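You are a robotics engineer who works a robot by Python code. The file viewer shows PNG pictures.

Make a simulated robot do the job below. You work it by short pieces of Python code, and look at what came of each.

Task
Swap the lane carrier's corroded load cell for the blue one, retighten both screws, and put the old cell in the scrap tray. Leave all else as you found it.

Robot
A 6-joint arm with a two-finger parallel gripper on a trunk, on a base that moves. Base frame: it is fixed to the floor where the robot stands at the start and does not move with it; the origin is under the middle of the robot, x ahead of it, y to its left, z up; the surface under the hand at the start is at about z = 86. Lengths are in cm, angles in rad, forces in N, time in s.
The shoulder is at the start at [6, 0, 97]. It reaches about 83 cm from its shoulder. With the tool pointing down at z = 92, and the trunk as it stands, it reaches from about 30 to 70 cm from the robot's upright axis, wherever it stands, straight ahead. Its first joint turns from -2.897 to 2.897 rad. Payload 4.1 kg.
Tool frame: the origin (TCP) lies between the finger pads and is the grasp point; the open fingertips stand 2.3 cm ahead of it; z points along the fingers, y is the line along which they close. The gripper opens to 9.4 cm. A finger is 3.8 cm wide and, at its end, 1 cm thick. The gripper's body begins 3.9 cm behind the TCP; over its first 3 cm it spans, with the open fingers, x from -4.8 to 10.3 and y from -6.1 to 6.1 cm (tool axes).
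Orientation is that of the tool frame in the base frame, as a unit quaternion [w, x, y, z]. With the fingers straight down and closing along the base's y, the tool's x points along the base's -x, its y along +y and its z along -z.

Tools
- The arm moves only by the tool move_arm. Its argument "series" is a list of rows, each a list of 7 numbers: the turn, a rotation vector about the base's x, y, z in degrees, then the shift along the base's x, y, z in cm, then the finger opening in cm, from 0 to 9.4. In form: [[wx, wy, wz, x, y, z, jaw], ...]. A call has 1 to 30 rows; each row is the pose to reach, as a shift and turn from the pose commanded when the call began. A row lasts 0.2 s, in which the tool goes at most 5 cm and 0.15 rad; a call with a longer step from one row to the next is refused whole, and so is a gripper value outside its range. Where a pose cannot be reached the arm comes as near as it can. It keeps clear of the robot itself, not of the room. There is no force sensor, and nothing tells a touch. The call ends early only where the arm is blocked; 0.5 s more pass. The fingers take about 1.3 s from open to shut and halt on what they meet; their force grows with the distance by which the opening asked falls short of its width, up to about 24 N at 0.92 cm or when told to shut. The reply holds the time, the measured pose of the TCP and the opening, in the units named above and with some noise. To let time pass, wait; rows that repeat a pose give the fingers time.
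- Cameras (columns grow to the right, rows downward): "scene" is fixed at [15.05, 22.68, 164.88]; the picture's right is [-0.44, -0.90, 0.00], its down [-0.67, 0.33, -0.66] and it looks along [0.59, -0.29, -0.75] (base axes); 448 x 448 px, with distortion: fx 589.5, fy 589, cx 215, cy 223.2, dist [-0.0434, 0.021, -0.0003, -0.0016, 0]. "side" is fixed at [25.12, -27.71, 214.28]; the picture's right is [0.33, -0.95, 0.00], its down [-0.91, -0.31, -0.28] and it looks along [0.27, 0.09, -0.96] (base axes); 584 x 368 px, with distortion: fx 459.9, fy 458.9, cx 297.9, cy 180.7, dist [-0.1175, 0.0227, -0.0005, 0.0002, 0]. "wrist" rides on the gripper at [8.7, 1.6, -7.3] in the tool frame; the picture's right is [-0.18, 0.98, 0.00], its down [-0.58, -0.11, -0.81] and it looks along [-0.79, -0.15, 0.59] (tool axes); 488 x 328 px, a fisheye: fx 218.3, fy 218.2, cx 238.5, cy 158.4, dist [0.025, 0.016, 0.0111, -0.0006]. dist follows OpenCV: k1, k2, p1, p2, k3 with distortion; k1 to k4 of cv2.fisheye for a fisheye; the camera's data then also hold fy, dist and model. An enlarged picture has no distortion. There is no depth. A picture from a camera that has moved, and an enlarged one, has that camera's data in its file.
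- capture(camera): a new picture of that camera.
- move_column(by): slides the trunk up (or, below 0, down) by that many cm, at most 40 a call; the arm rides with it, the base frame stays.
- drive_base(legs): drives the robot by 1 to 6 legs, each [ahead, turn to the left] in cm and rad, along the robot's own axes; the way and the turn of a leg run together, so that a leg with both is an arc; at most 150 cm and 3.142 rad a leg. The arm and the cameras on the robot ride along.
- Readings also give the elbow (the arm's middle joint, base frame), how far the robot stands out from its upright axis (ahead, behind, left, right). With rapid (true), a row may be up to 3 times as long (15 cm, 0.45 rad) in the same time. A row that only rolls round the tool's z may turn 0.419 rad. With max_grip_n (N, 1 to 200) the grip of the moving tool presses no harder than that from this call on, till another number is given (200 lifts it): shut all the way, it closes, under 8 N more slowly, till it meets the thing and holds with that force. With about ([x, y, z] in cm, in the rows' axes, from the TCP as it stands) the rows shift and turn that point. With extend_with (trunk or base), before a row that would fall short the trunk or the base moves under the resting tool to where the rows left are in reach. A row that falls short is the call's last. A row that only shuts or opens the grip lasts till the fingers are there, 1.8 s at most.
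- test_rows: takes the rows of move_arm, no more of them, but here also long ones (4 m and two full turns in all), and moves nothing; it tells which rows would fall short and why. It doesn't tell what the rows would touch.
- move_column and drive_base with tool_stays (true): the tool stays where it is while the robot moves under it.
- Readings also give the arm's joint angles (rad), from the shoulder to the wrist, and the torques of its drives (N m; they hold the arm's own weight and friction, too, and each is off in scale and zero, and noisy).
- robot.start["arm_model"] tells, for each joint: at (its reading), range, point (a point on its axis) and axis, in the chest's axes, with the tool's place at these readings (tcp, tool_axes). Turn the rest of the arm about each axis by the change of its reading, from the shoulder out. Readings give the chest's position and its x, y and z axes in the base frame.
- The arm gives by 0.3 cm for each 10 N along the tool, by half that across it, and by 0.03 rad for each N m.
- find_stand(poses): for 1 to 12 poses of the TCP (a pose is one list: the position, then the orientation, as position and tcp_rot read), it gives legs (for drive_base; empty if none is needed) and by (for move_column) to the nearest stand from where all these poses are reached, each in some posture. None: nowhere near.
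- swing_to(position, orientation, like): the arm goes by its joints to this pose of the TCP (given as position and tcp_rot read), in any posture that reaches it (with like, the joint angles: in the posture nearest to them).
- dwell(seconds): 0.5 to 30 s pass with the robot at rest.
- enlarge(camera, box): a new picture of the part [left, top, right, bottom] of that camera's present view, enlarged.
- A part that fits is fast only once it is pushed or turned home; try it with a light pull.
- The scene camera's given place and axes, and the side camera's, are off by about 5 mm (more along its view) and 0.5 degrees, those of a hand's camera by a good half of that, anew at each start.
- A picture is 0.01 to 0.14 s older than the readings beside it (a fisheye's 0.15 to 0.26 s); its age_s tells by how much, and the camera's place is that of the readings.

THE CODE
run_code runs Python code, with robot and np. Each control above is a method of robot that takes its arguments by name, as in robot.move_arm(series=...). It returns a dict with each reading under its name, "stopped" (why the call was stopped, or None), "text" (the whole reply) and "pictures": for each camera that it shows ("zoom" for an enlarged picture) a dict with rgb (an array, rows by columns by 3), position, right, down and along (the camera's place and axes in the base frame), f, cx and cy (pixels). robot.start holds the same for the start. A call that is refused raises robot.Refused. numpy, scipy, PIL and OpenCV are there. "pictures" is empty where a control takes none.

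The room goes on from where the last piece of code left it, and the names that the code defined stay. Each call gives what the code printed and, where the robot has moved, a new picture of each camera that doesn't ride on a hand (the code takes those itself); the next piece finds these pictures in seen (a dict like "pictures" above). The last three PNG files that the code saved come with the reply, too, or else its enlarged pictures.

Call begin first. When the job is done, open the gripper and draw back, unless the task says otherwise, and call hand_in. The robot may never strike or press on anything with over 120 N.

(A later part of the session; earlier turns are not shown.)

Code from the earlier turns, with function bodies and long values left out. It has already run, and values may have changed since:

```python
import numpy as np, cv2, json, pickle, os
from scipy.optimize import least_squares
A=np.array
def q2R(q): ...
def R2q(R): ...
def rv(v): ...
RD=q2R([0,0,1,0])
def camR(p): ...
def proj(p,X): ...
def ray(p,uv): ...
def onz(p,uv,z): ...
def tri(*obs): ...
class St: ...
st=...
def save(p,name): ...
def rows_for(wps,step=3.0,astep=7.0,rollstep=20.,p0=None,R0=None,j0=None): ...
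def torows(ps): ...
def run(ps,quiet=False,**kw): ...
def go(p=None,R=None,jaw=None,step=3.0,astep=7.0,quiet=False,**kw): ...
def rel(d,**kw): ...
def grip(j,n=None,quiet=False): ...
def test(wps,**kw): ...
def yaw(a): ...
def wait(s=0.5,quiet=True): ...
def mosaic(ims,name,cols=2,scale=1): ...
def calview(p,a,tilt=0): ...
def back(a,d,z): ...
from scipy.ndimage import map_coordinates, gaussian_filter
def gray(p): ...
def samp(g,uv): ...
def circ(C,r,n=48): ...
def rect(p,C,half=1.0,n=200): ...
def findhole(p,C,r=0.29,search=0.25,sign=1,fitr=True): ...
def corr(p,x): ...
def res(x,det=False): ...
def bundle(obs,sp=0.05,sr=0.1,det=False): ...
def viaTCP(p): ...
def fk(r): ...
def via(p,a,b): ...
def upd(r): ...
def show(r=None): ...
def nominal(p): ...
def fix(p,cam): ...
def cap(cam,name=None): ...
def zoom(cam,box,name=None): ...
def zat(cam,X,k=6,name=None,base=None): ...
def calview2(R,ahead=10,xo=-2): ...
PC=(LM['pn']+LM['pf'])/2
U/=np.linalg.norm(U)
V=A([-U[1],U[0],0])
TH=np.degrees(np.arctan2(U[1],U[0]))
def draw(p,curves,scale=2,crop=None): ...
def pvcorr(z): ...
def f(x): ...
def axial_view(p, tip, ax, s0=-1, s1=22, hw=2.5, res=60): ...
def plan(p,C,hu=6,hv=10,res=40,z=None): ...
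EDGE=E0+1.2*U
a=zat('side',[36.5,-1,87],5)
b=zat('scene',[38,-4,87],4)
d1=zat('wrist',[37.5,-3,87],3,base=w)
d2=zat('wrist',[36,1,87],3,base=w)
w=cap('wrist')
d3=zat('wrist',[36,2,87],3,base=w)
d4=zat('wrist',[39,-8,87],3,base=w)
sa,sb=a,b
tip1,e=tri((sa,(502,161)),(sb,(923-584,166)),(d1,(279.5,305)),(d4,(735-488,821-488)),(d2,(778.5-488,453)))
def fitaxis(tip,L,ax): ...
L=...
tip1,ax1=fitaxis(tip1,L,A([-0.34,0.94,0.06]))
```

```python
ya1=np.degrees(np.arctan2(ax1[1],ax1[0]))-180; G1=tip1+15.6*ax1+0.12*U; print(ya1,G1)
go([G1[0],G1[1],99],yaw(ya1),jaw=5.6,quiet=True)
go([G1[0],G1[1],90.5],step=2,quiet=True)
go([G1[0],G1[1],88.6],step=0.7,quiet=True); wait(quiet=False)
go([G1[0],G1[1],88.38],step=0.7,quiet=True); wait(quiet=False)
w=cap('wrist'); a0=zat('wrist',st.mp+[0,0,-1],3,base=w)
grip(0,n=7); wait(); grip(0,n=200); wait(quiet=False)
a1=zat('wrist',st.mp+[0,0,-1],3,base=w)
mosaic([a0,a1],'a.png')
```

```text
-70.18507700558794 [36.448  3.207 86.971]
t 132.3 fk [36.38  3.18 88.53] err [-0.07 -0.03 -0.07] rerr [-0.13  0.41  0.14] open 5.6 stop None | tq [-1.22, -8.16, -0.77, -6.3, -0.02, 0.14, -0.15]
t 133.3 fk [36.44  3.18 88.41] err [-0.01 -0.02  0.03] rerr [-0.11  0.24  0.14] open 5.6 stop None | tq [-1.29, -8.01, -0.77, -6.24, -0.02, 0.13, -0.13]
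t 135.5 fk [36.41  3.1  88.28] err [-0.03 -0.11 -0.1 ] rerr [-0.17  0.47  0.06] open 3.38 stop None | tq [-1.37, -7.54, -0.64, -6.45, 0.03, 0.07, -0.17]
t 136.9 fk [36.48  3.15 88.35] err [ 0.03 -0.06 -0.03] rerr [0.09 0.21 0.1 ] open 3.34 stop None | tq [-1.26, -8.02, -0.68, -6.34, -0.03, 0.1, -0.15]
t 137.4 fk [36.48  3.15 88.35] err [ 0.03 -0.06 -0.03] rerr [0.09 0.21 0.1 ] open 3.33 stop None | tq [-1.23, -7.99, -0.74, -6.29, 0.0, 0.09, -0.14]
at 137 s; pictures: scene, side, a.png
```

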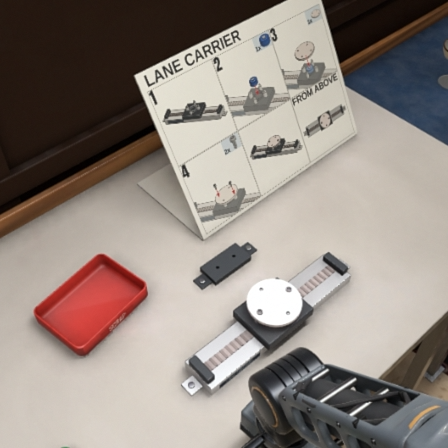

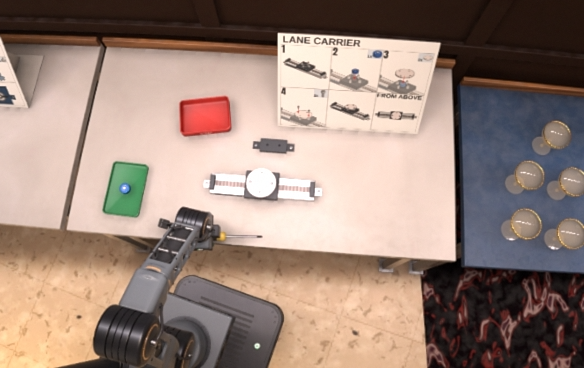

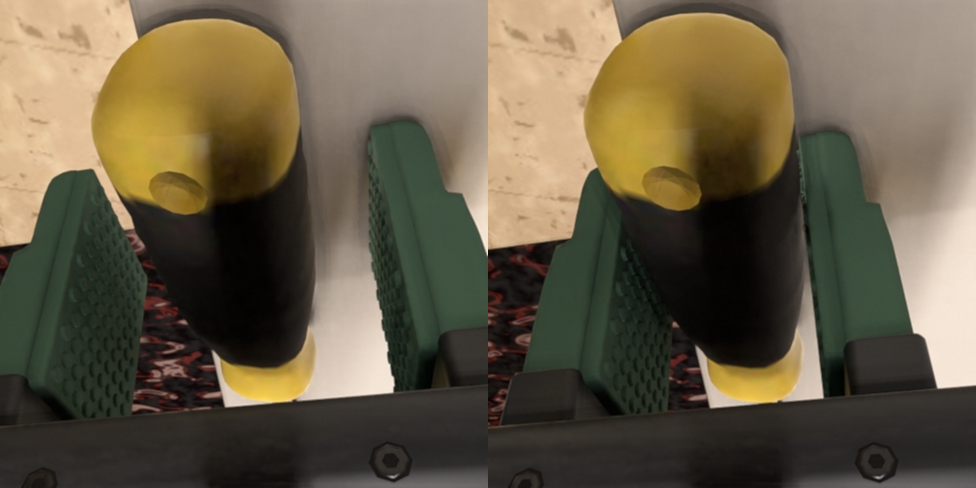

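```python
rel([0,0,0.6],step=0.3,quiet=True)
rel(5*U,step=0.7)
b=[zat('wrist',st.mp+[0,0,-1],3)]
for i in range(2):
    wait(5,quiet=False); b.append(zat('wrist',st.mp+[0,0,-1],3))
mosaic([a1]+b,'a.png')
```

```text
t 140.1 fk [41.34  4.54 89.  ] err [0.05 0.07 0.02] rerr [-0.07 -0.15  0.19] open 3.33 stop None | tq [-0.95, -11.12, -0.75, -6.44, 0.0, 0.04, -0.18]
t 145.1 fk [41.27  4.46 88.96] err [-0.01 -0.01 -0.02] rerr [-0.07 -0.1   0.08] open 3.33 stop None | tq [-1.16, -10.4, -0.8, -6.71, -0.06, 0.12, -0.16]
t 150.1 fk [41.27  4.46 88.96] err [-0.01 -0.01 -0.02] rerr [-0.07 -0.1   0.08] open 3.33 stop None | tq [-1.22, -10.43, -0.82, -6.6, -0.09, 0.11, -0.14]
at 150 s; pictures: scene, side, a.png
```

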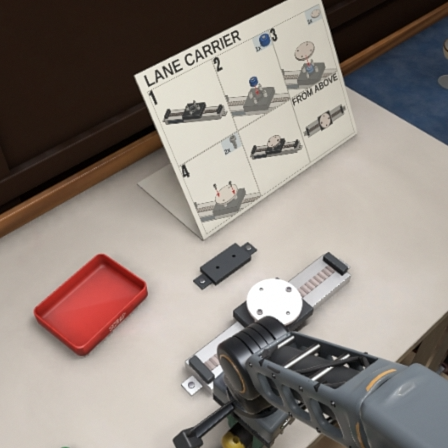

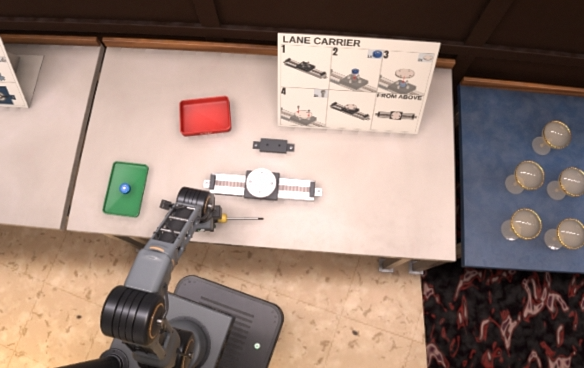

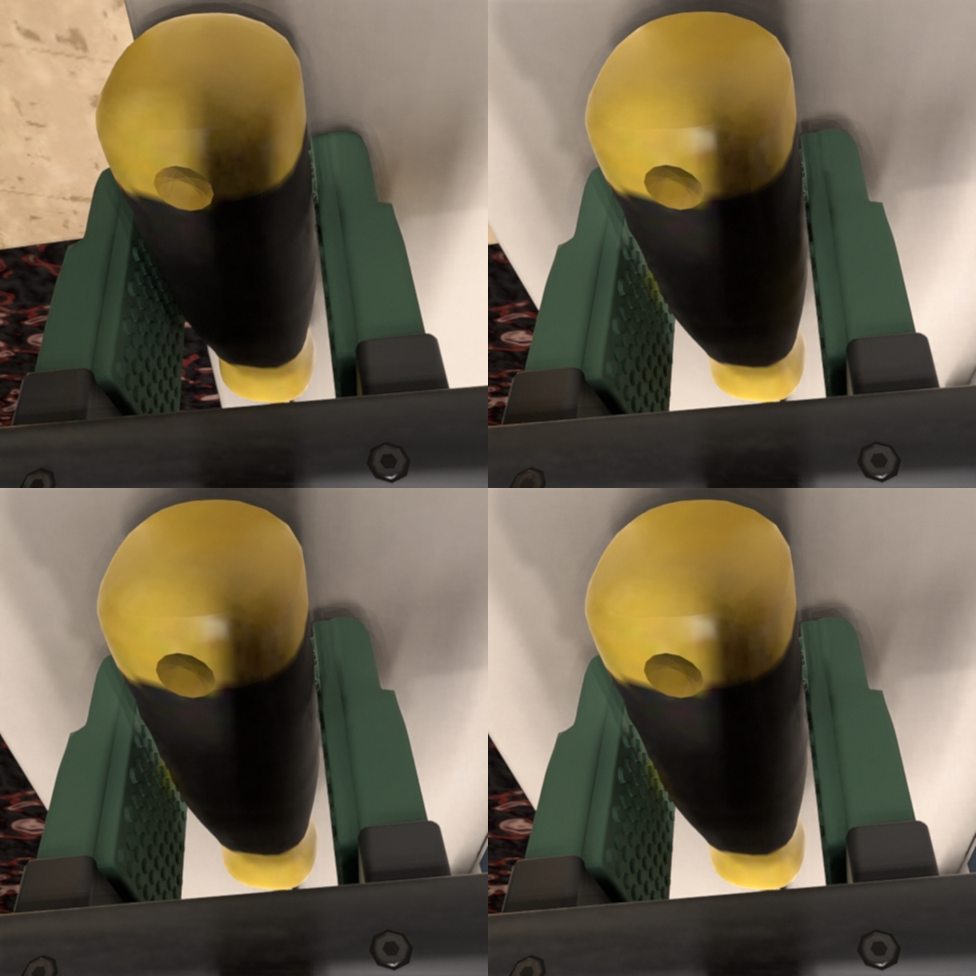

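```python
def uvz(P): return A([(P-EDGE)@U,(P-EDGE)@V,P[2]])
def W(u,v,z): P=EDGE+u*U+v*V; P[2]=z; return P
def carry(p=None,R=None,step=1.2,astep=3,leg=6,tol=0.15,**kw):
    o0=st.r['opening']; ps=rows_for([(p,R,None)],step,astep)
    while ps:
        ch,ps=ps[:leg],ps[leg:]; run(ch,quiet=True,**kw)
        if abs(st.r['opening']-o0)>tol: show(); raise RuntimeError('opening changed')
    show()
print(uvz(st.p))
carry(W(6.3,38,89.3))
carry(W(6.3,0,89.3))
carry(W(6.3,0,89.3),yaw(TH))
a=zat('wrist',st.mp+[0,0,-1],3); b=zat('side',st.mp+6*U-[0,0,2],5)
mosaic([a,b],'a.png')
```

```text
[ 6.674 39.768 88.98 ]
t 150.9 fk [41.31  2.68 89.3 ] err [-0.06  0.01  0.  ] rerr [-0.07 -0.21  0.19] open 3.33 stop None | tq [-1.55, -9.58, -0.84, -6.92, -0.12, 0.06, -0.1]
t 160.0 fk [ 50.83 -34.08  89.43] err [-0.13  0.03  0.13] rerr [-0.03 -0.03  0.05] open 3.33 stop None | tq [-1.31, -19.28, -0.78, -8.19, -0.12, 0.04, -0.11]
t 167.8 fk [ 50.94 -34.13  89.29] err [-0.01 -0.03 -0.01] rerr [-0.22  0.14 -0.  ] open 3.33 stop None | tq [-1.34, -19.5, -0.78, -8.05, -0.08, 0.17, -0.1]
at 168 s; pictures: scene, side, a.png
```

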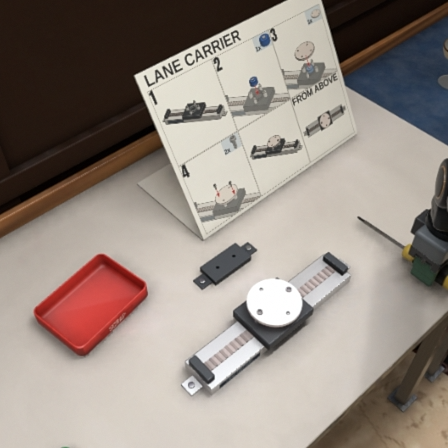

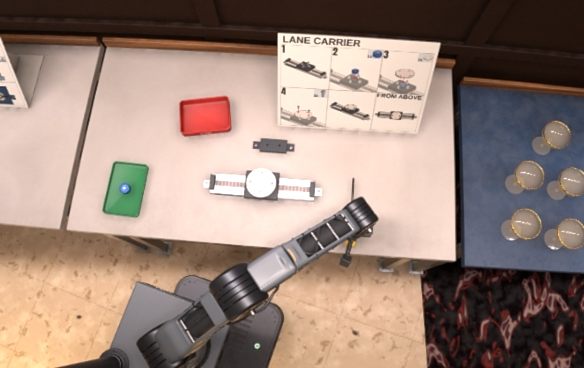

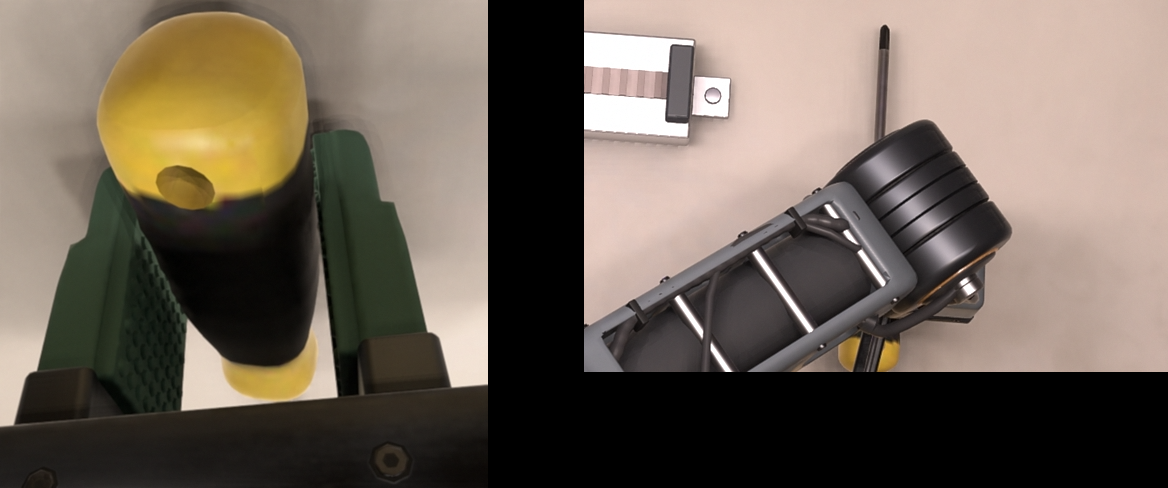

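```python
carry(W(3.0,0,89.0))
for z in (88.6,88.45,88.37):
    go(W(3.0,0,z),step=0.3,quiet=True); wait(quiet=False)
grip(0,n=3); grip(3.7); wait(); 
a=zat('wrist',st.mp+[0,0,-1],3)
grip(5.6,n=200); rel([0,0,8],step=1.5)
go(W(2,0,103),yaw(TH),quiet=True); wait()
p1=zat('wrist',W(7,0,87),2.5); 
mosaic([a,p1],'a.png')
```

```text
t 168.7 fk [ 47.8  -34.93  89.05] err [0.04 0.01 0.05] rerr [-0.21 -0.01 -0.04] open 3.33 stop None | tq [-0.81, -18.22, -0.81, -7.79, -0.13, 0.21, -0.15]
t 169.9 fk [ 47.76 -34.94  88.65] err [-0.    0.    0.05] rerr [-0.25  0.09  0.01] open 3.33 stop None | tq [-1.29, -19.04, -0.77, -7.72, -0.02, 0.12, -0.13]
t 170.9 fk [ 47.77 -34.95  88.54] err [ 0.01 -0.01  0.09] rerr [-0.25  0.09  0.01] open 3.33 stop None | tq [-1.21, -18.9, -0.78, -7.75, -0.04, 0.13, -0.14]
t 171.9 fk [ 47.68 -34.87  88.36] err [-0.08  0.07 -0.01] rerr [-0.25  0.1  -0.1 ] open 3.33 stop None | tq [-1.25, -18.73, -0.74, -7.66, -0.04, 0.11, -0.14]
t 172.7 fk [ 47.72 -34.8   88.32] err [-0.05  0.14 -0.05] rerr [ 0.06  0.06 -0.  ] open 3.36 stop None | tq [-1.47, -18.85, -0.68, -7.28, -0.02, 0.16, -0.15]
t 173.9 fk [ 47.74 -34.85  88.38] err [-0.02  0.09  0.01] rerr [-0.1   0.04  0.05] open 4.46 stop None | tq [-1.09, -18.12, -0.76, -7.44, -0.06, 0.11, -0.15]
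t 175.2 fk [ 47.69 -34.95  88.38] err [-0.08 -0.01  0.01] rerr [-0.14 -0.01 -0.06] open 5.61 stop None | tq [-1.23, -18.43, -0.81, -7.33, -0.06, 0.16, -0.13]
t 176.9 fk [ 47.89 -34.93  96.26] err [ 0.12  0.01 -0.11] rerr [ 0.01  0.02 -0.12] open 5.61 stop None | tq [-1.04, -17.4, -0.77, -8.04, -0.08, 0.18, -0.18]
at 178 s; pictures: scene, side, a.png
```

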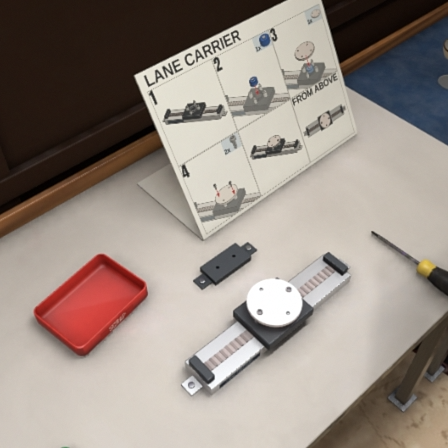

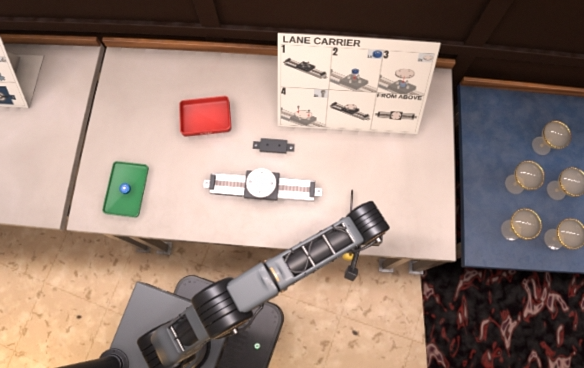

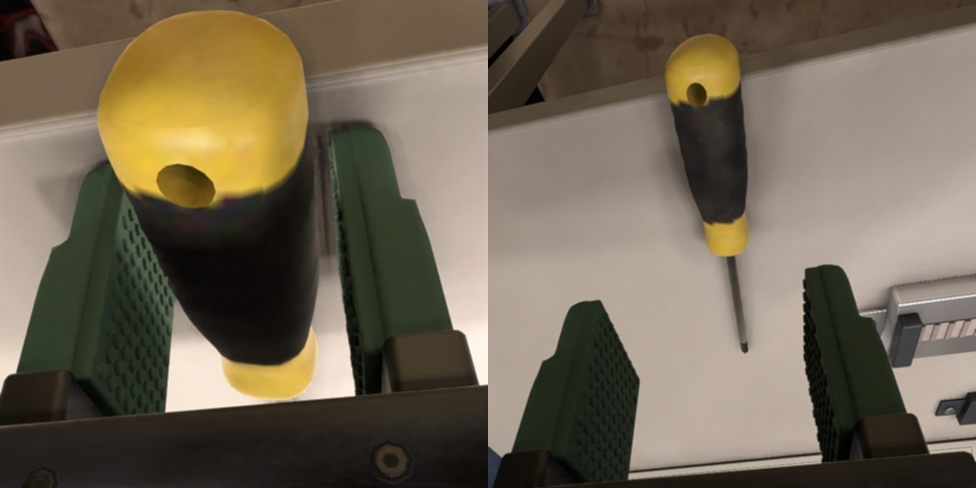

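```python
def Rh(pitch=0,roll=180,hd=None):
    hd=TH if hd is None else hd
    return rv([0,0,hd])*rv([0,-90+pitch,0])*RD*rv([0,0,roll])
def ik(p,R,q0):
    def f(q):
        r=dict(st.r); r['joint angles']=[q[0],q[1],0,q[2],q[3],q[4],q[5]]; a,b=fk(r)
        return np.r_[(a-p)/10,(b*R.inv()).as_rotvec()]
    o=least_squares(f,q0); return o.x,o.cost
def qnow(): q=st.r['joint angles']; return A([q[0],q[1],q[3],q[4],q[5],q[6]])
def qpath(wps,step=4,astep=8):
    q=qnow(); Q=[]
    p0,R0=st.p,st.R
    for w in wps:
        for p,R,j in rows_for([(w[0],w[1],None)],step,astep,p0=p0,R0=R0):
            q,c=ik(p,R,q); Q.append(q)
        p0,R0=p,R; print(q,'cost %.1e'%c)
    Q=A(Q); print('min',Q.min(0),'max',Q.max(0),'maxstep',np.abs(np.diff(Q,axis=0)).max(0))
for s in (1,-1):
    print(s)
    qpath([(W(-5,0,103),Rh(90,90*s)),(W(-8,0,100),Rh(0,90*s)),(W(-8,0,88),Rh(0,90*s)),(W(-8,0,88),Rh(0,180*s)),(W(1,0,88),Rh(3,180*s)),(W(5,0,98),Rh(3,180*s)),(W(10,0,112),Rh(90,180*s))])
```

```text
1
[0.825 0.435 1.332 0.    1.375 0.491] cost 2.1e-30
[ 1.249  0.523  1.867  1.62   1.525 -0.821] cost 3.9e-19
[ 1.249  0.809  1.834  1.63   1.539 -1.074] cost 2.0e-20
[1.249 0.809 1.834 1.63  1.539 0.497] cost 1.6e-24
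[1.051 0.813 1.778 1.771 1.389 0.539] cost 9.9e-22
[0.969 0.611 1.754 1.786 1.292 0.755] cost 6.7e-21
[0.597 0.936 0.223 0.    1.893 2.289] cost 5.6e-03
min [ 0.597  0.321  0.223  0.     0.985 -1.074] max [1.249 0.936 1.871 1.786 1.893 2.289] maxstep [0.067 0.184 0.375 0.217 0.269 0.209]
-1
[ 0.824  0.435  1.332  0.     1.375 -2.65 ] cost 3.2e-30
[ 1.249  0.523  1.868  1.62   1.525 -3.963] cost 4.0e-19
[ 1.249  0.809  1.834  1.63   1.539 -4.215] cost 2.0e-20
[ 1.249  0.809  1.834  1.63   1.539 -5.786] cost 1.3e-24
[ 1.051  0.813  1.778  1.771  1.389 -5.745] cost 9.8e-22
[ 0.969  0.611  1.754  1.786  1.292 -5.528] cost 6.8e-21
[ 0.597  0.936  0.223  0.     1.893 -3.994] cost 5.6e-03
min [ 0.597  0.321  0.223  0.     0.985 -5.786] max [ 1.249  0.936  1.872  1.786  1.893 -1.105] maxstep [0.067 0.184 0.375 0.217 0.269 0.209]
at 178 s; pictures: none, as the robot has not moved
```

```python
go(W(-5,0,103),Rh(90,90),jaw=9.4,quiet=True)
go(W(-8,0,100),Rh(0,90),astep=5,quiet=True)
go(W(-8,0,89),Rh(0,90),step=2); wait()
w=cap('wrist'); h1=zat('wrist',W(3,0,87),3.5,base=w)
print(uvz(w['position']))
mosaic([w,h1],'a.png')
```

```text
t 187.2 fk [ 37.25 -37.75  88.97] err [ 0.13 -0.03 -0.03] rerr [ 0.15 -0.04 -0.18] open 9.39 stop None | tq [-1.13, -16.97, -0.74, -4.89, 0.42, 1.13, -0.08]
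[-15.26    9.143  90.633]
at 188 s; pictures: scene, side, a.png
```

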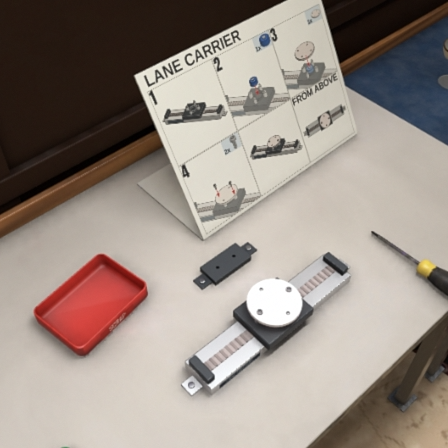

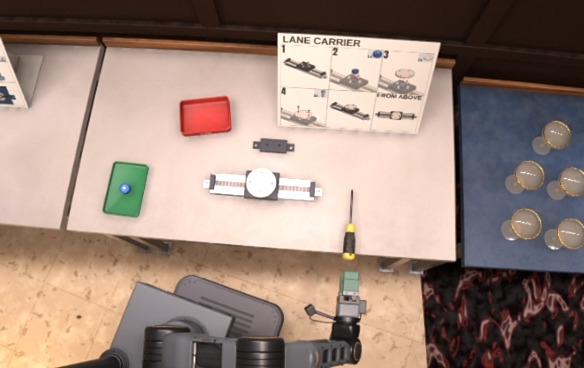

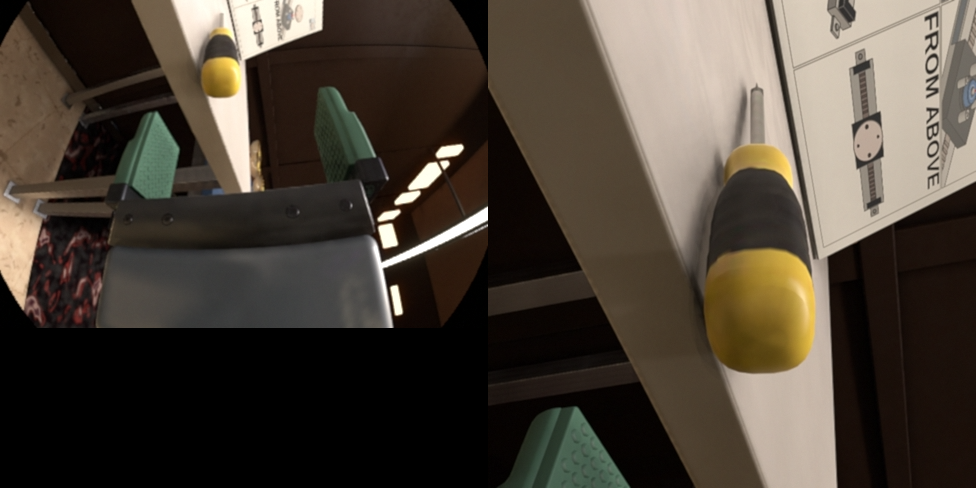

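```python
go(W(-7,5,85.6),Rh(0,90),step=2,quiet=True); wait()
w=cap('wrist'); h2=zat('wrist',W(4,0,87),3.5,base=w); print(uvz(w['position']))
s1=zat('side',W(8,0,87),4); s2=zat('scene',W(12,0,87),5)
mosaic([h2,s1,s2],'a.png',cols=3)
```

```text
[-14.293  14.144  87.213]
at 189 s; pictures: scene, side, a.png
```

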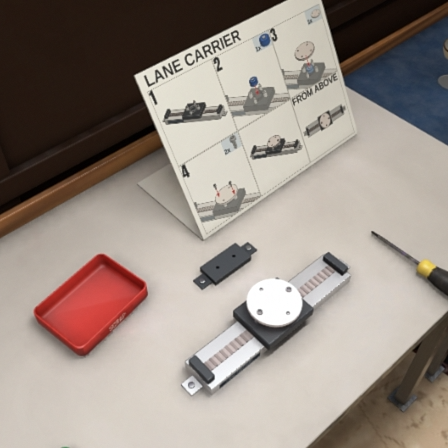

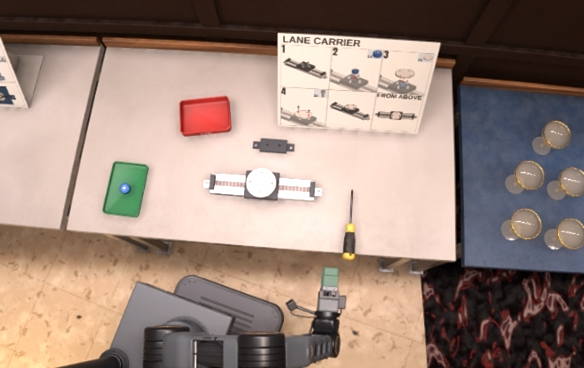

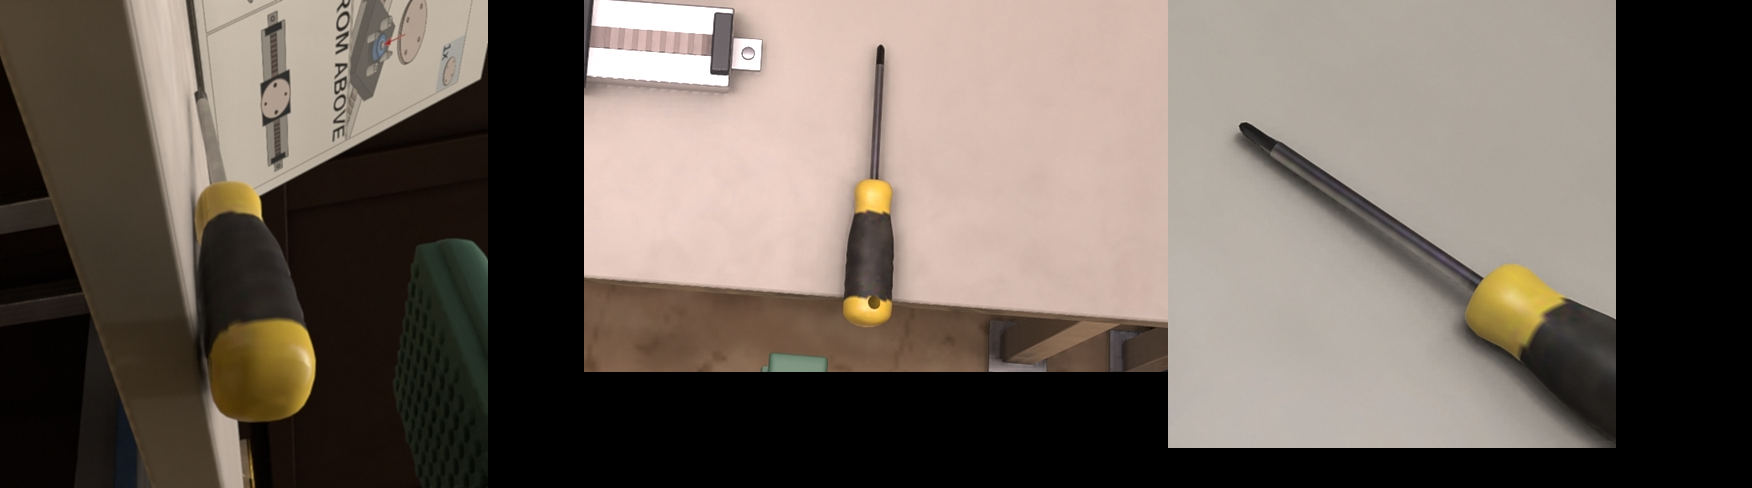

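```python
tip2,e=tri((s1,(881-584,44.5)),(s2,(1240-1168,124)),(h1,(756.5-488,84)),(p1,(745-488,353))); print(tip2,e)
L=[(s1,(874.5-584,178)),(s1,(868-584,300)),(s2,(1480-1168,286)),(h1,(757-488,140)),(h1,(760-488,300)),(h2,(219,182)),(h2,(263,365)),(p1,(731-488,258)),(p1,(703-488,75))]
tip2,ax2=fitaxis(tip2,L,-U+[0,0,.05]); print(tip2,ax2,uvz(tip2),uvz(tip2+17.7*ax2),np.degrees(np.arctan2(-ax2[1],-ax2[0])),np.degrees(np.arcsin(ax2[2])))
mosaic([axial_view(p,tip2,ax2,s1=24) for p in (h1,h2,s1,s2,p1)],'a.png',cols=1,scale=0.8)
```

```text
[ 62.714 -31.103  86.531] [0.082, 0.023, 0.116, 0.045]
[ 0.08   0.053 -0.008 -0.02  -0.041 -0.039  0.061 -0.042 -0.054 -0.014 -0.035]
[ 62.715 -31.117  86.496] [-0.968 -0.242  0.062] [18.432 -0.072 86.496] [ 0.767  0.113 87.594] 14.012189303829444 3.5569106917369453
at 189 s; pictures: a.png
```

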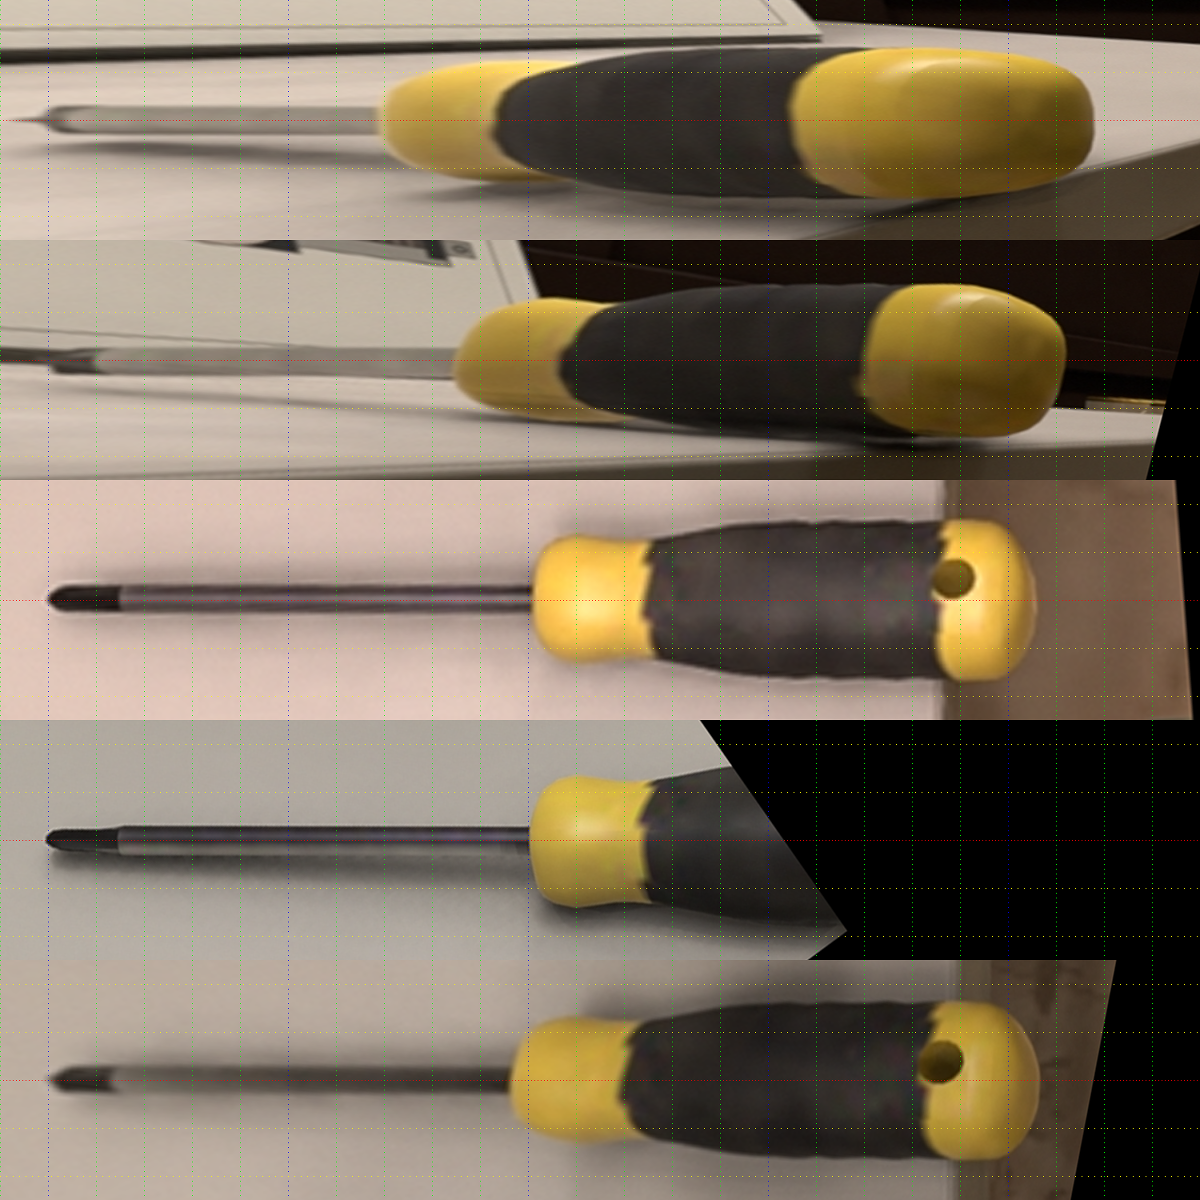

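```python
hd=np.degrees(np.arctan2(-ax2[1],-ax2[0]))
GA=tip2+17.7*ax2; GA[2]=88.17
dz=tip2-GA; pitch=np.degrees(np.arcsin(-dz[2]/np.linalg.norm(dz))); RA=Rh(pitch,180,hd); za=RA.apply([0,0,1]); print(pitch,za,dz/np.linalg.norm(dz))
go(W(-9,0,90),Rh(0,90),quiet=True)
go(GA-9*za+[0,0,0.5],RA,jaw=6.0,quiet=True)
go(GA-3*za+[0,0,0.3],step=1.5); 
go(GA+[0,0,0.2],step=0.7,quiet=True); wait(quiet=False)
go(GA,step=0.7,quiet=True); wait(quiet=False)
w=cap('wrist'); a=zat('wrist',st.mp,3,base=w); s1=zat('side',W(4,0,87),5)
mosaic([w,a,s1],'a.png',cols=3)
```

```text
5.412190890035386 [ 0.966  0.241 -0.094] [ 0.966  0.241 -0.094]
t 194.7 fk [ 42.67 -36.12  88.83] err [-0.01 -0.    0.08] rerr [ 0.06  0.02 -0.16] open 5.99 stop None | tq [-0.9, -17.2, -0.79, -4.95, 0.48, 1.28, -0.17]
t 196.5 fk [ 45.5  -35.4   88.34] err [-0.08 -0.01 -0.03] rerr [ 0.06  0.07 -0.23] open 5.99 stop None | tq [-1.15, -17.52, -0.64, -5.34, 0.5, 1.21, -0.15]
t 197.5 fk [ 45.51 -35.41  88.14] err [-0.07 -0.02 -0.03] rerr [ 0.04  0.11 -0.21] open 5.99 stop None | tq [-1.17, -17.65, -0.65, -5.31, 0.5, 1.19, -0.15]
at 198 s; pictures: scene, side, a.png
```

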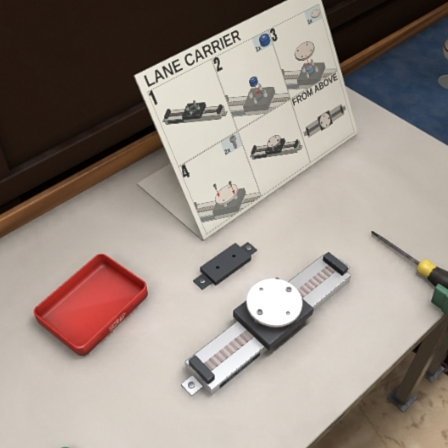

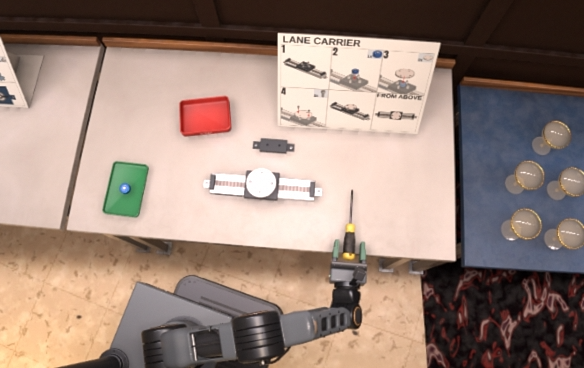

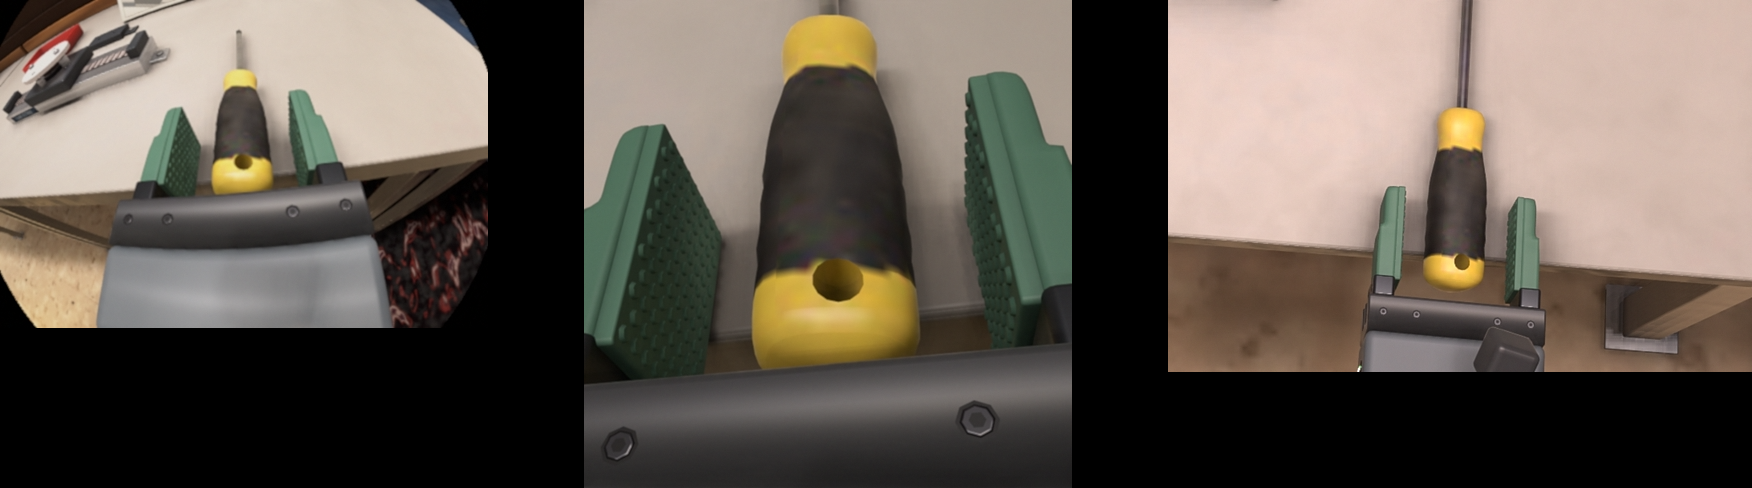

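```python
grip(0,n=7); wait(); grip(0,n=200); wait(quiet=False)
GRASP=dict(p=st.p.copy(),R=st.R,mp=st.mp.copy(),mR=st.mR)
TT=A([0,0,17.7])
def tipnow(): return st.mp+st.mR.apply(TT)
def tipcmd(): return st.p+st.R.apply(TT)
def tiprows(T,R,step=1.0,astep=3):
    return [(p-Rr.apply(TT),Rr,j) for p,Rr,j in rows_for([(T,R,None)],step,astep,p0=tipcmd())]
def tipgo(T=None,R=None,step=1.0,astep=3,leg=10,tol=0.15,quiet=False):
    o0=st.r['opening']; ps=tiprows(T,R,step,astep)
    while ps:
        ch,ps=ps[:leg],ps[leg:]; run(ch,quiet=True)
        if abs(st.r['opening']-o0)>tol: show(); raise RuntimeError('opening changed')
    if not quiet: show()
k0=zat('wrist',st.mp+st.mR.apply([0,0,8]),3)
tipgo(tipcmd()+[0,0,0.6],step=0.3)
tipgo(W(18.4,0,87.2),Rh(30,180,hd))
tipgo(W(10,0,87.2),Rh(65,180,hd))
tipgo(W(8,12,87.5),Rh(90,180,hd)); wait()
k1=zat('wrist',st.mp+st.mR.apply([0,0,8]),3)
mosaic([k0,k1],'a.png'); print(st.r['joint angles'])
```

```text
t 199.9 fk [ 45.52 -35.42  88.12] err [-0.05 -0.02 -0.05] rerr [ 0.07  0.02 -0.15] open 3.35 stop None | tq [-1.09, -16.97, -0.73, -5.3, 0.45, 1.16, -0.14]
t 201.2 fk [ 45.52 -35.42  88.12] err [-0.05 -0.02 -0.05] rerr [ 0.07  0.02 -0.15] open 3.32 stop None | tq [-1.16, -16.93, -0.73, -5.3, 0.46, 1.15, -0.15]
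t 201.7 fk [ 45.52 -35.42  88.12] err [-0.05 -0.02 -0.05] rerr [ 0.07  0.02 -0.15] open 3.32 stop None | tq [-1.21, -16.9, -0.74, -5.3, 0.45, 1.16, -0.14]
t 202.4 fk [ 45.55 -35.29  88.79] err [-0.03  0.1   0.02] rerr [ 0.07  0.21 -0.19] open 3.32 stop None | tq [-0.94, -17.51, -0.83, -5.93, 0.53, 1.43, -0.13]
t 204.7 fk [ 47.93 -34.71  95.93] err [ 0.14  0.05 -0.12] rerr [-0.19 -0.07  0.16] open 3.32 stop None | tq [-1.08, -16.19, -0.71, -7.49, 0.84, 0.85, -0.19]
t 207.8 fk [ 47.35 -35.07 103.31] err [ 0.07 -0.09  0.07] rerr [-0.2  -0.09 -0.03] open 3.32 stop None | tq [-1.37, -16.25, -0.73, -8.39, 0.4, -0.15, -0.15]
t 211.5 fk [ 49.55 -22.09 105.16] err [-0.02 -0.03 -0.04] rerr [-0.09  0.07 -0.27] open 3.32 stop None | tq [-1.05, -15.97, -0.73, -7.98, 0.06, 0.13, -0.15]
[0.466, 0.38, 0.0, 1.346, -0.002, 1.414, 2.436]
at 212 s; pictures: scene, side, a.png
```

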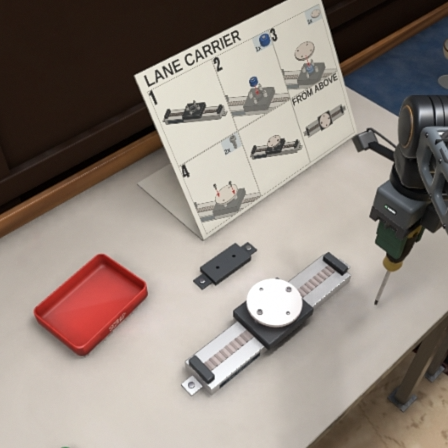

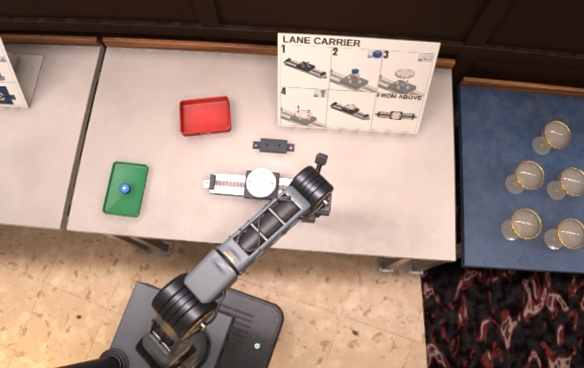

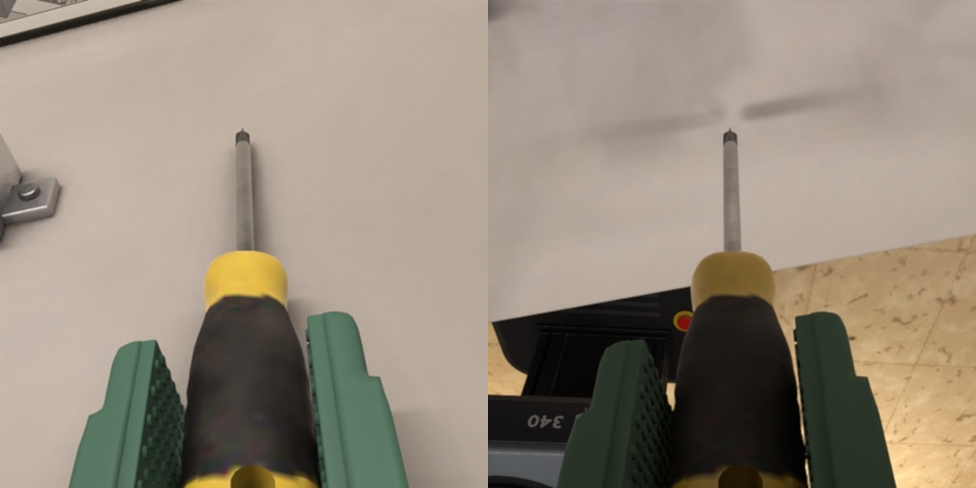

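```python
def yawof(R): x=R.apply([-1,0,0]); return np.degrees(np.arctan2(x[1],x[0]))
st.yaw=hd-180
def rollto(a,step=8.0,leg=30,T=None):
    # pure turn about the vertical through the tip, yaw kept unwrapped
    n=max(1,int(np.ceil(abs(a-st.yaw)/step))); T0=tipcmd(); T=T0 if T is None else A(T,float); R0=st.R; ps=[]
    for i in range(1,n+1):
        R=rv([0,0,(a-st.yaw)*i/n])*R0; ps.append((T0+(T-T0)*i/n-R.apply(TT),R,st.jaw))
    leg=min(leg,int(170/step))
    while ps:
        ch,ps=ps[:leg],ps[leg:]; run(ch,quiet=True)
    st.yaw=a
tipgo(W(9,14,94),step=1.2,quiet=True)
tipgo([PC[0],PC[1],93.6],step=1.2)
tv=[]
for a in (-150,-120,-90,-60,-30,0,60,120):
    rollto(a); wait(); tv.append(zat('scene',tipnow()+[0,0,1.2],8)); print(a,st.r['joint angles'][6],tipnow(),st.r['opening'])
tw=zat('wrist',tipnow(),10)
mosaic([cv2.resize(p['rgb'][60:420,130:330],None,fx=1.8,fy=1.8,interpolation=cv2.INTER_CUBIC) for p in tv],'a.png',cols=4); save(tw,'b.png')
```

```text
t 216.8 fk [ 54.81  -6.56 111.21] err [-0.05  0.   -0.09] rerr [-0.12  0.1  -0.35] open 3.32 stop None | tq [-1.1, -15.35, -0.71, -8.34, 0.01, 0.16, -0.13]
-150 2.491 [54.96  -6.741 93.554] 3.32
-120 1.965 [54.787 -6.617 93.576] 3.32
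-90 1.44 [54.944 -6.562 93.547] 3.32
-60 0.918 [55.008 -6.497 93.648] 3.32
-30 0.394 [54.991 -6.558 93.549] 3.32
0 -0.131 [54.942 -6.66  93.633] 3.32
60 -1.175 [54.901 -6.558 93.566] 3.32
120 -2.225 [54.824 -6.482 93.448] 3.32
at 231 s; pictures: scene, side, a.png, b.png
```

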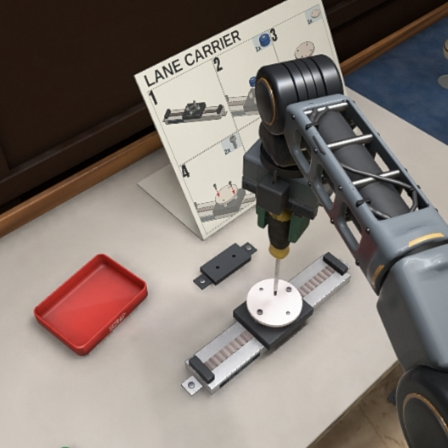

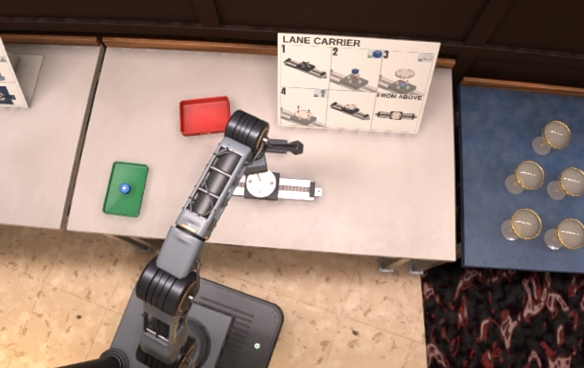

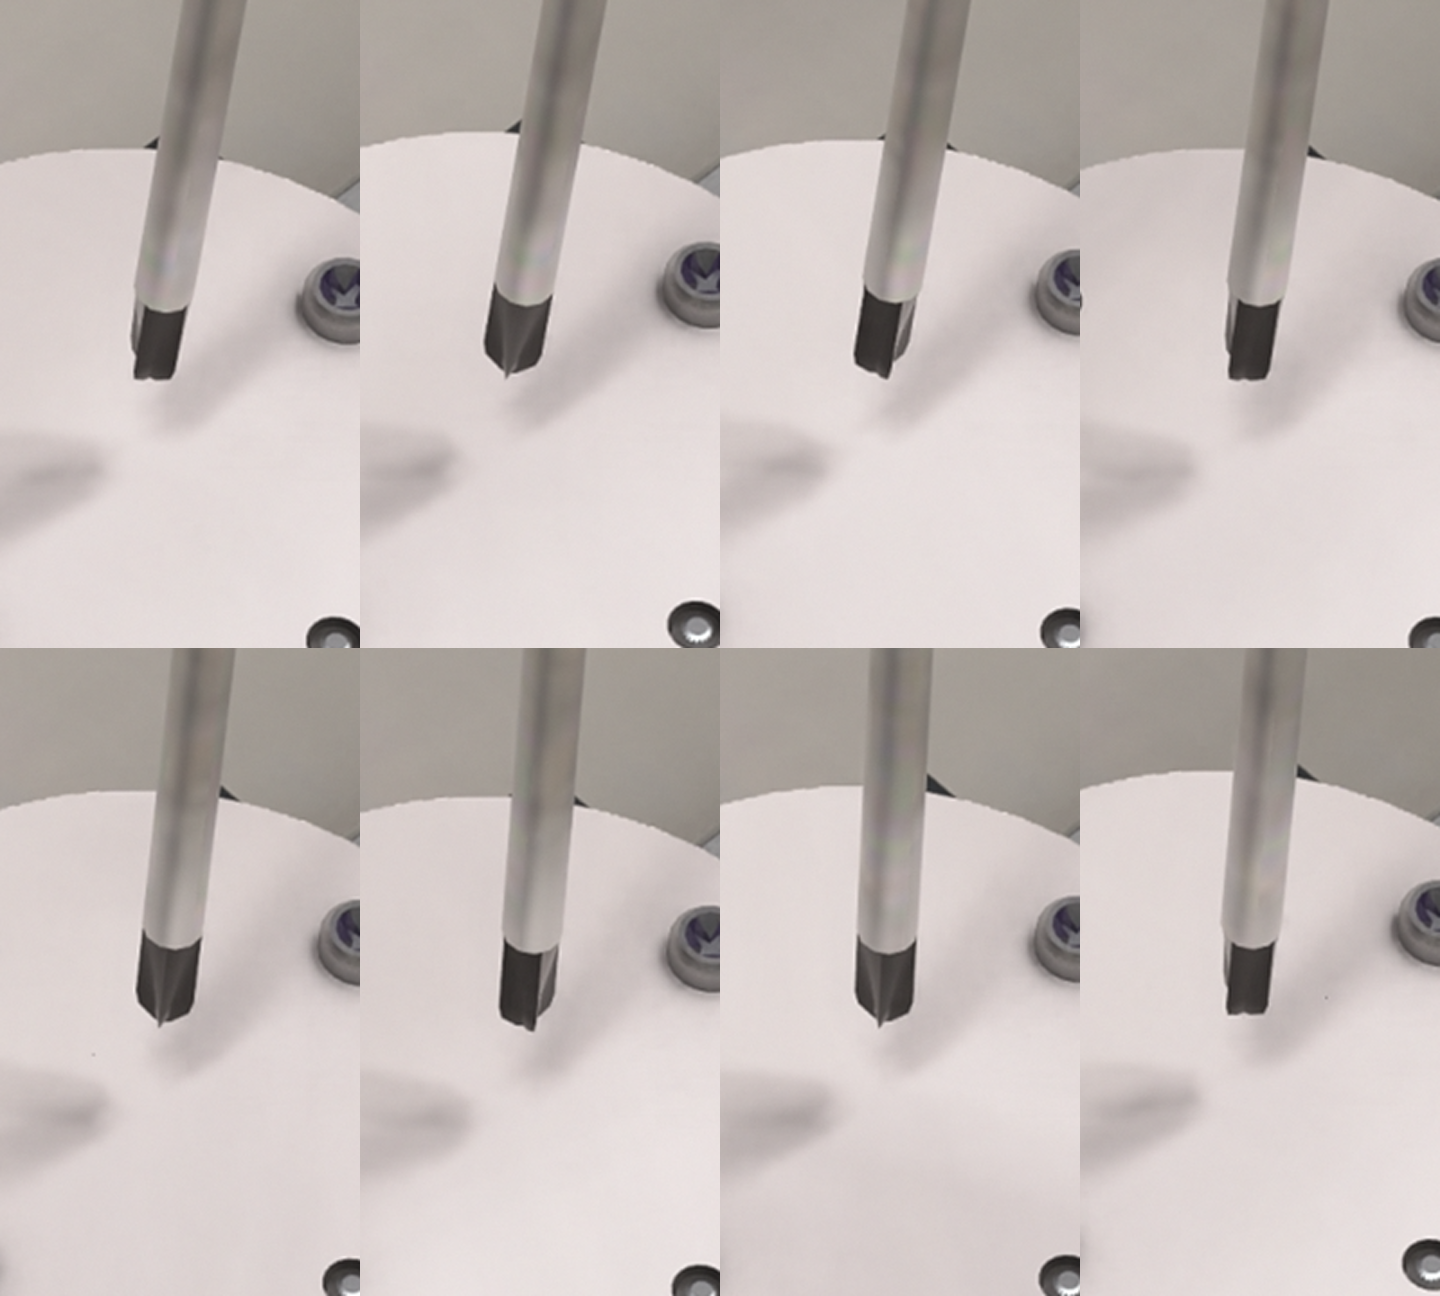

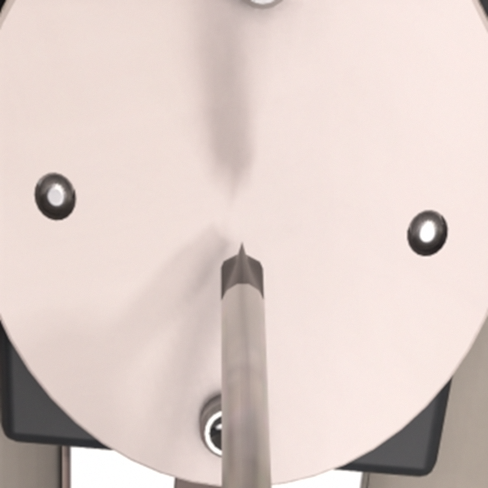

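```python
def shaft_off(p,tip,ax,s0=2.0,s1=2.8,r=0.3):
    n=np.cross(ax,p['position']-tip); n/=np.linalg.norm(n)
    t=np.arange(-0.8,0.8,0.005); g=gaussian_filter(p['rgb'].astype(float),(0.7,0.7,0)); prof=0
    for s in np.linspace(s0,s1,12):
        uv=proj(p,tip+s*ax+t[:,None]*n); prof=prof+np.stack([samp(g[...,c],uv) for c in range(3)],1)/12
    d=np.linalg.norm(np.gradient(prof,axis=0),axis=1); best=None
    for rr in np.arange(r-0.03,r+0.031,0.005):
        k=int(round(rr/0.005)); sc=np.sqrt(d[:-2*k]*d[2*k:]); i=np.argmax(sc)
        if best is None or sc[i]>best[0]: best=(sc[i],t[i+k],rr)
    return best[1],n,best[2],best[0]
def ring_s(p,tip,ax,off,n):
    # where the black tip ends, on the side that faces the camera
    m=np.cross(n,ax); m*=np.sign(m@(p['position']-tip)); s=np.arange(0.9,2.4,0.005); g=gaussian_filter(gray(p),0.7)
    prof=0
    for a in (-0.6,-0.3,0,0.3,0.6): prof=prof+samp(g,proj(p,tip+off*n+0.3*(np.cos(a)*m+np.sin(a)*n)+s[:,None]*ax))
    return s[np.argmax(gaussian_filter(np.gradient(prof),4))]
DA=A([-0.032,0,-1.0]); DA/=np.linalg.norm(DA)
rowsA=[];rb=[]
for p in tv+[tw]:
    tp=p['tp']+p['tR'].apply(TT); ax=p['tR'].apply(DA)
    o1,n,r1,s1_=shaft_off(p,tp,ax,1.9,2.6); o2,_,r2,s2_=shaft_off(p,tp,ax,4.5,5.5)
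    s=ring_s(p,tp,ax,o1,n); nt=p['tR'].inv().apply(n)
    print(round(yawof(p['tR'])),'off',round(o1,3),round(r1,3),round(o2,3),round(r2,3),'ring',round(s,3),nt)
    rowsA.append([nt[0],nt[1],0 if p is tw else 1]); rb.append([o1,o2])
sol=np.linalg.lstsq(A(rowsA),A(rb),rcond=None)[0]; print(sol.T); print((A(rowsA)@sol-A(rb)).T)
mosaic([axial_view(p,p['tp']+p['tR'].apply(TT),p['tR'].apply(DA),-1,4,0.6,150) for p in tv+[tw]],'a.png',cols=2)
```

```text
-150 off -0.095 0.3 -0.085 0.3 ring 1.34 [-0.927  0.374  0.03 ]
-120 off -0.095 0.3 -0.085 0.3 ring 1.425 [-0.989 -0.146  0.032]
-90 off -0.015 0.3 -0.01 0.3 ring 1.46 [-0.788 -0.615  0.025]
-60 off 0.04 0.3 0.035 0.3 ring 1.395 [-0.392 -0.92   0.013]
-30 off 0.015 0.3 0.01 0.295 ring 1.445 [ 0.098 -0.995 -0.003]
0 off 0.035 0.305 0.025 0.295 ring 1.39 [ 0.564 -0.826 -0.018]
60 off 0.005 0.3 -0.005 0.295 ring 1.455 [ 0.998  0.052 -0.032]
120 off 0.02 0.3 0.025 0.285 ring 1.6 [ 0.427  0.904 -0.014]
120 off 0.015 0.3 0.015 0.305 ring 1.4 [ 0.16  -0.987 -0.005]
[[ 0.051 -0.028 -0.012]
 [ 0.043 -0.023 -0.012]]
[[ 0.025  0.036 -0.021 -0.047  0.005  0.005  0.033 -0.035  0.021]
 [ 0.025  0.034 -0.022 -0.043  0.005  0.006  0.034 -0.039  0.014]]
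at 231 s; pictures: a.png
```

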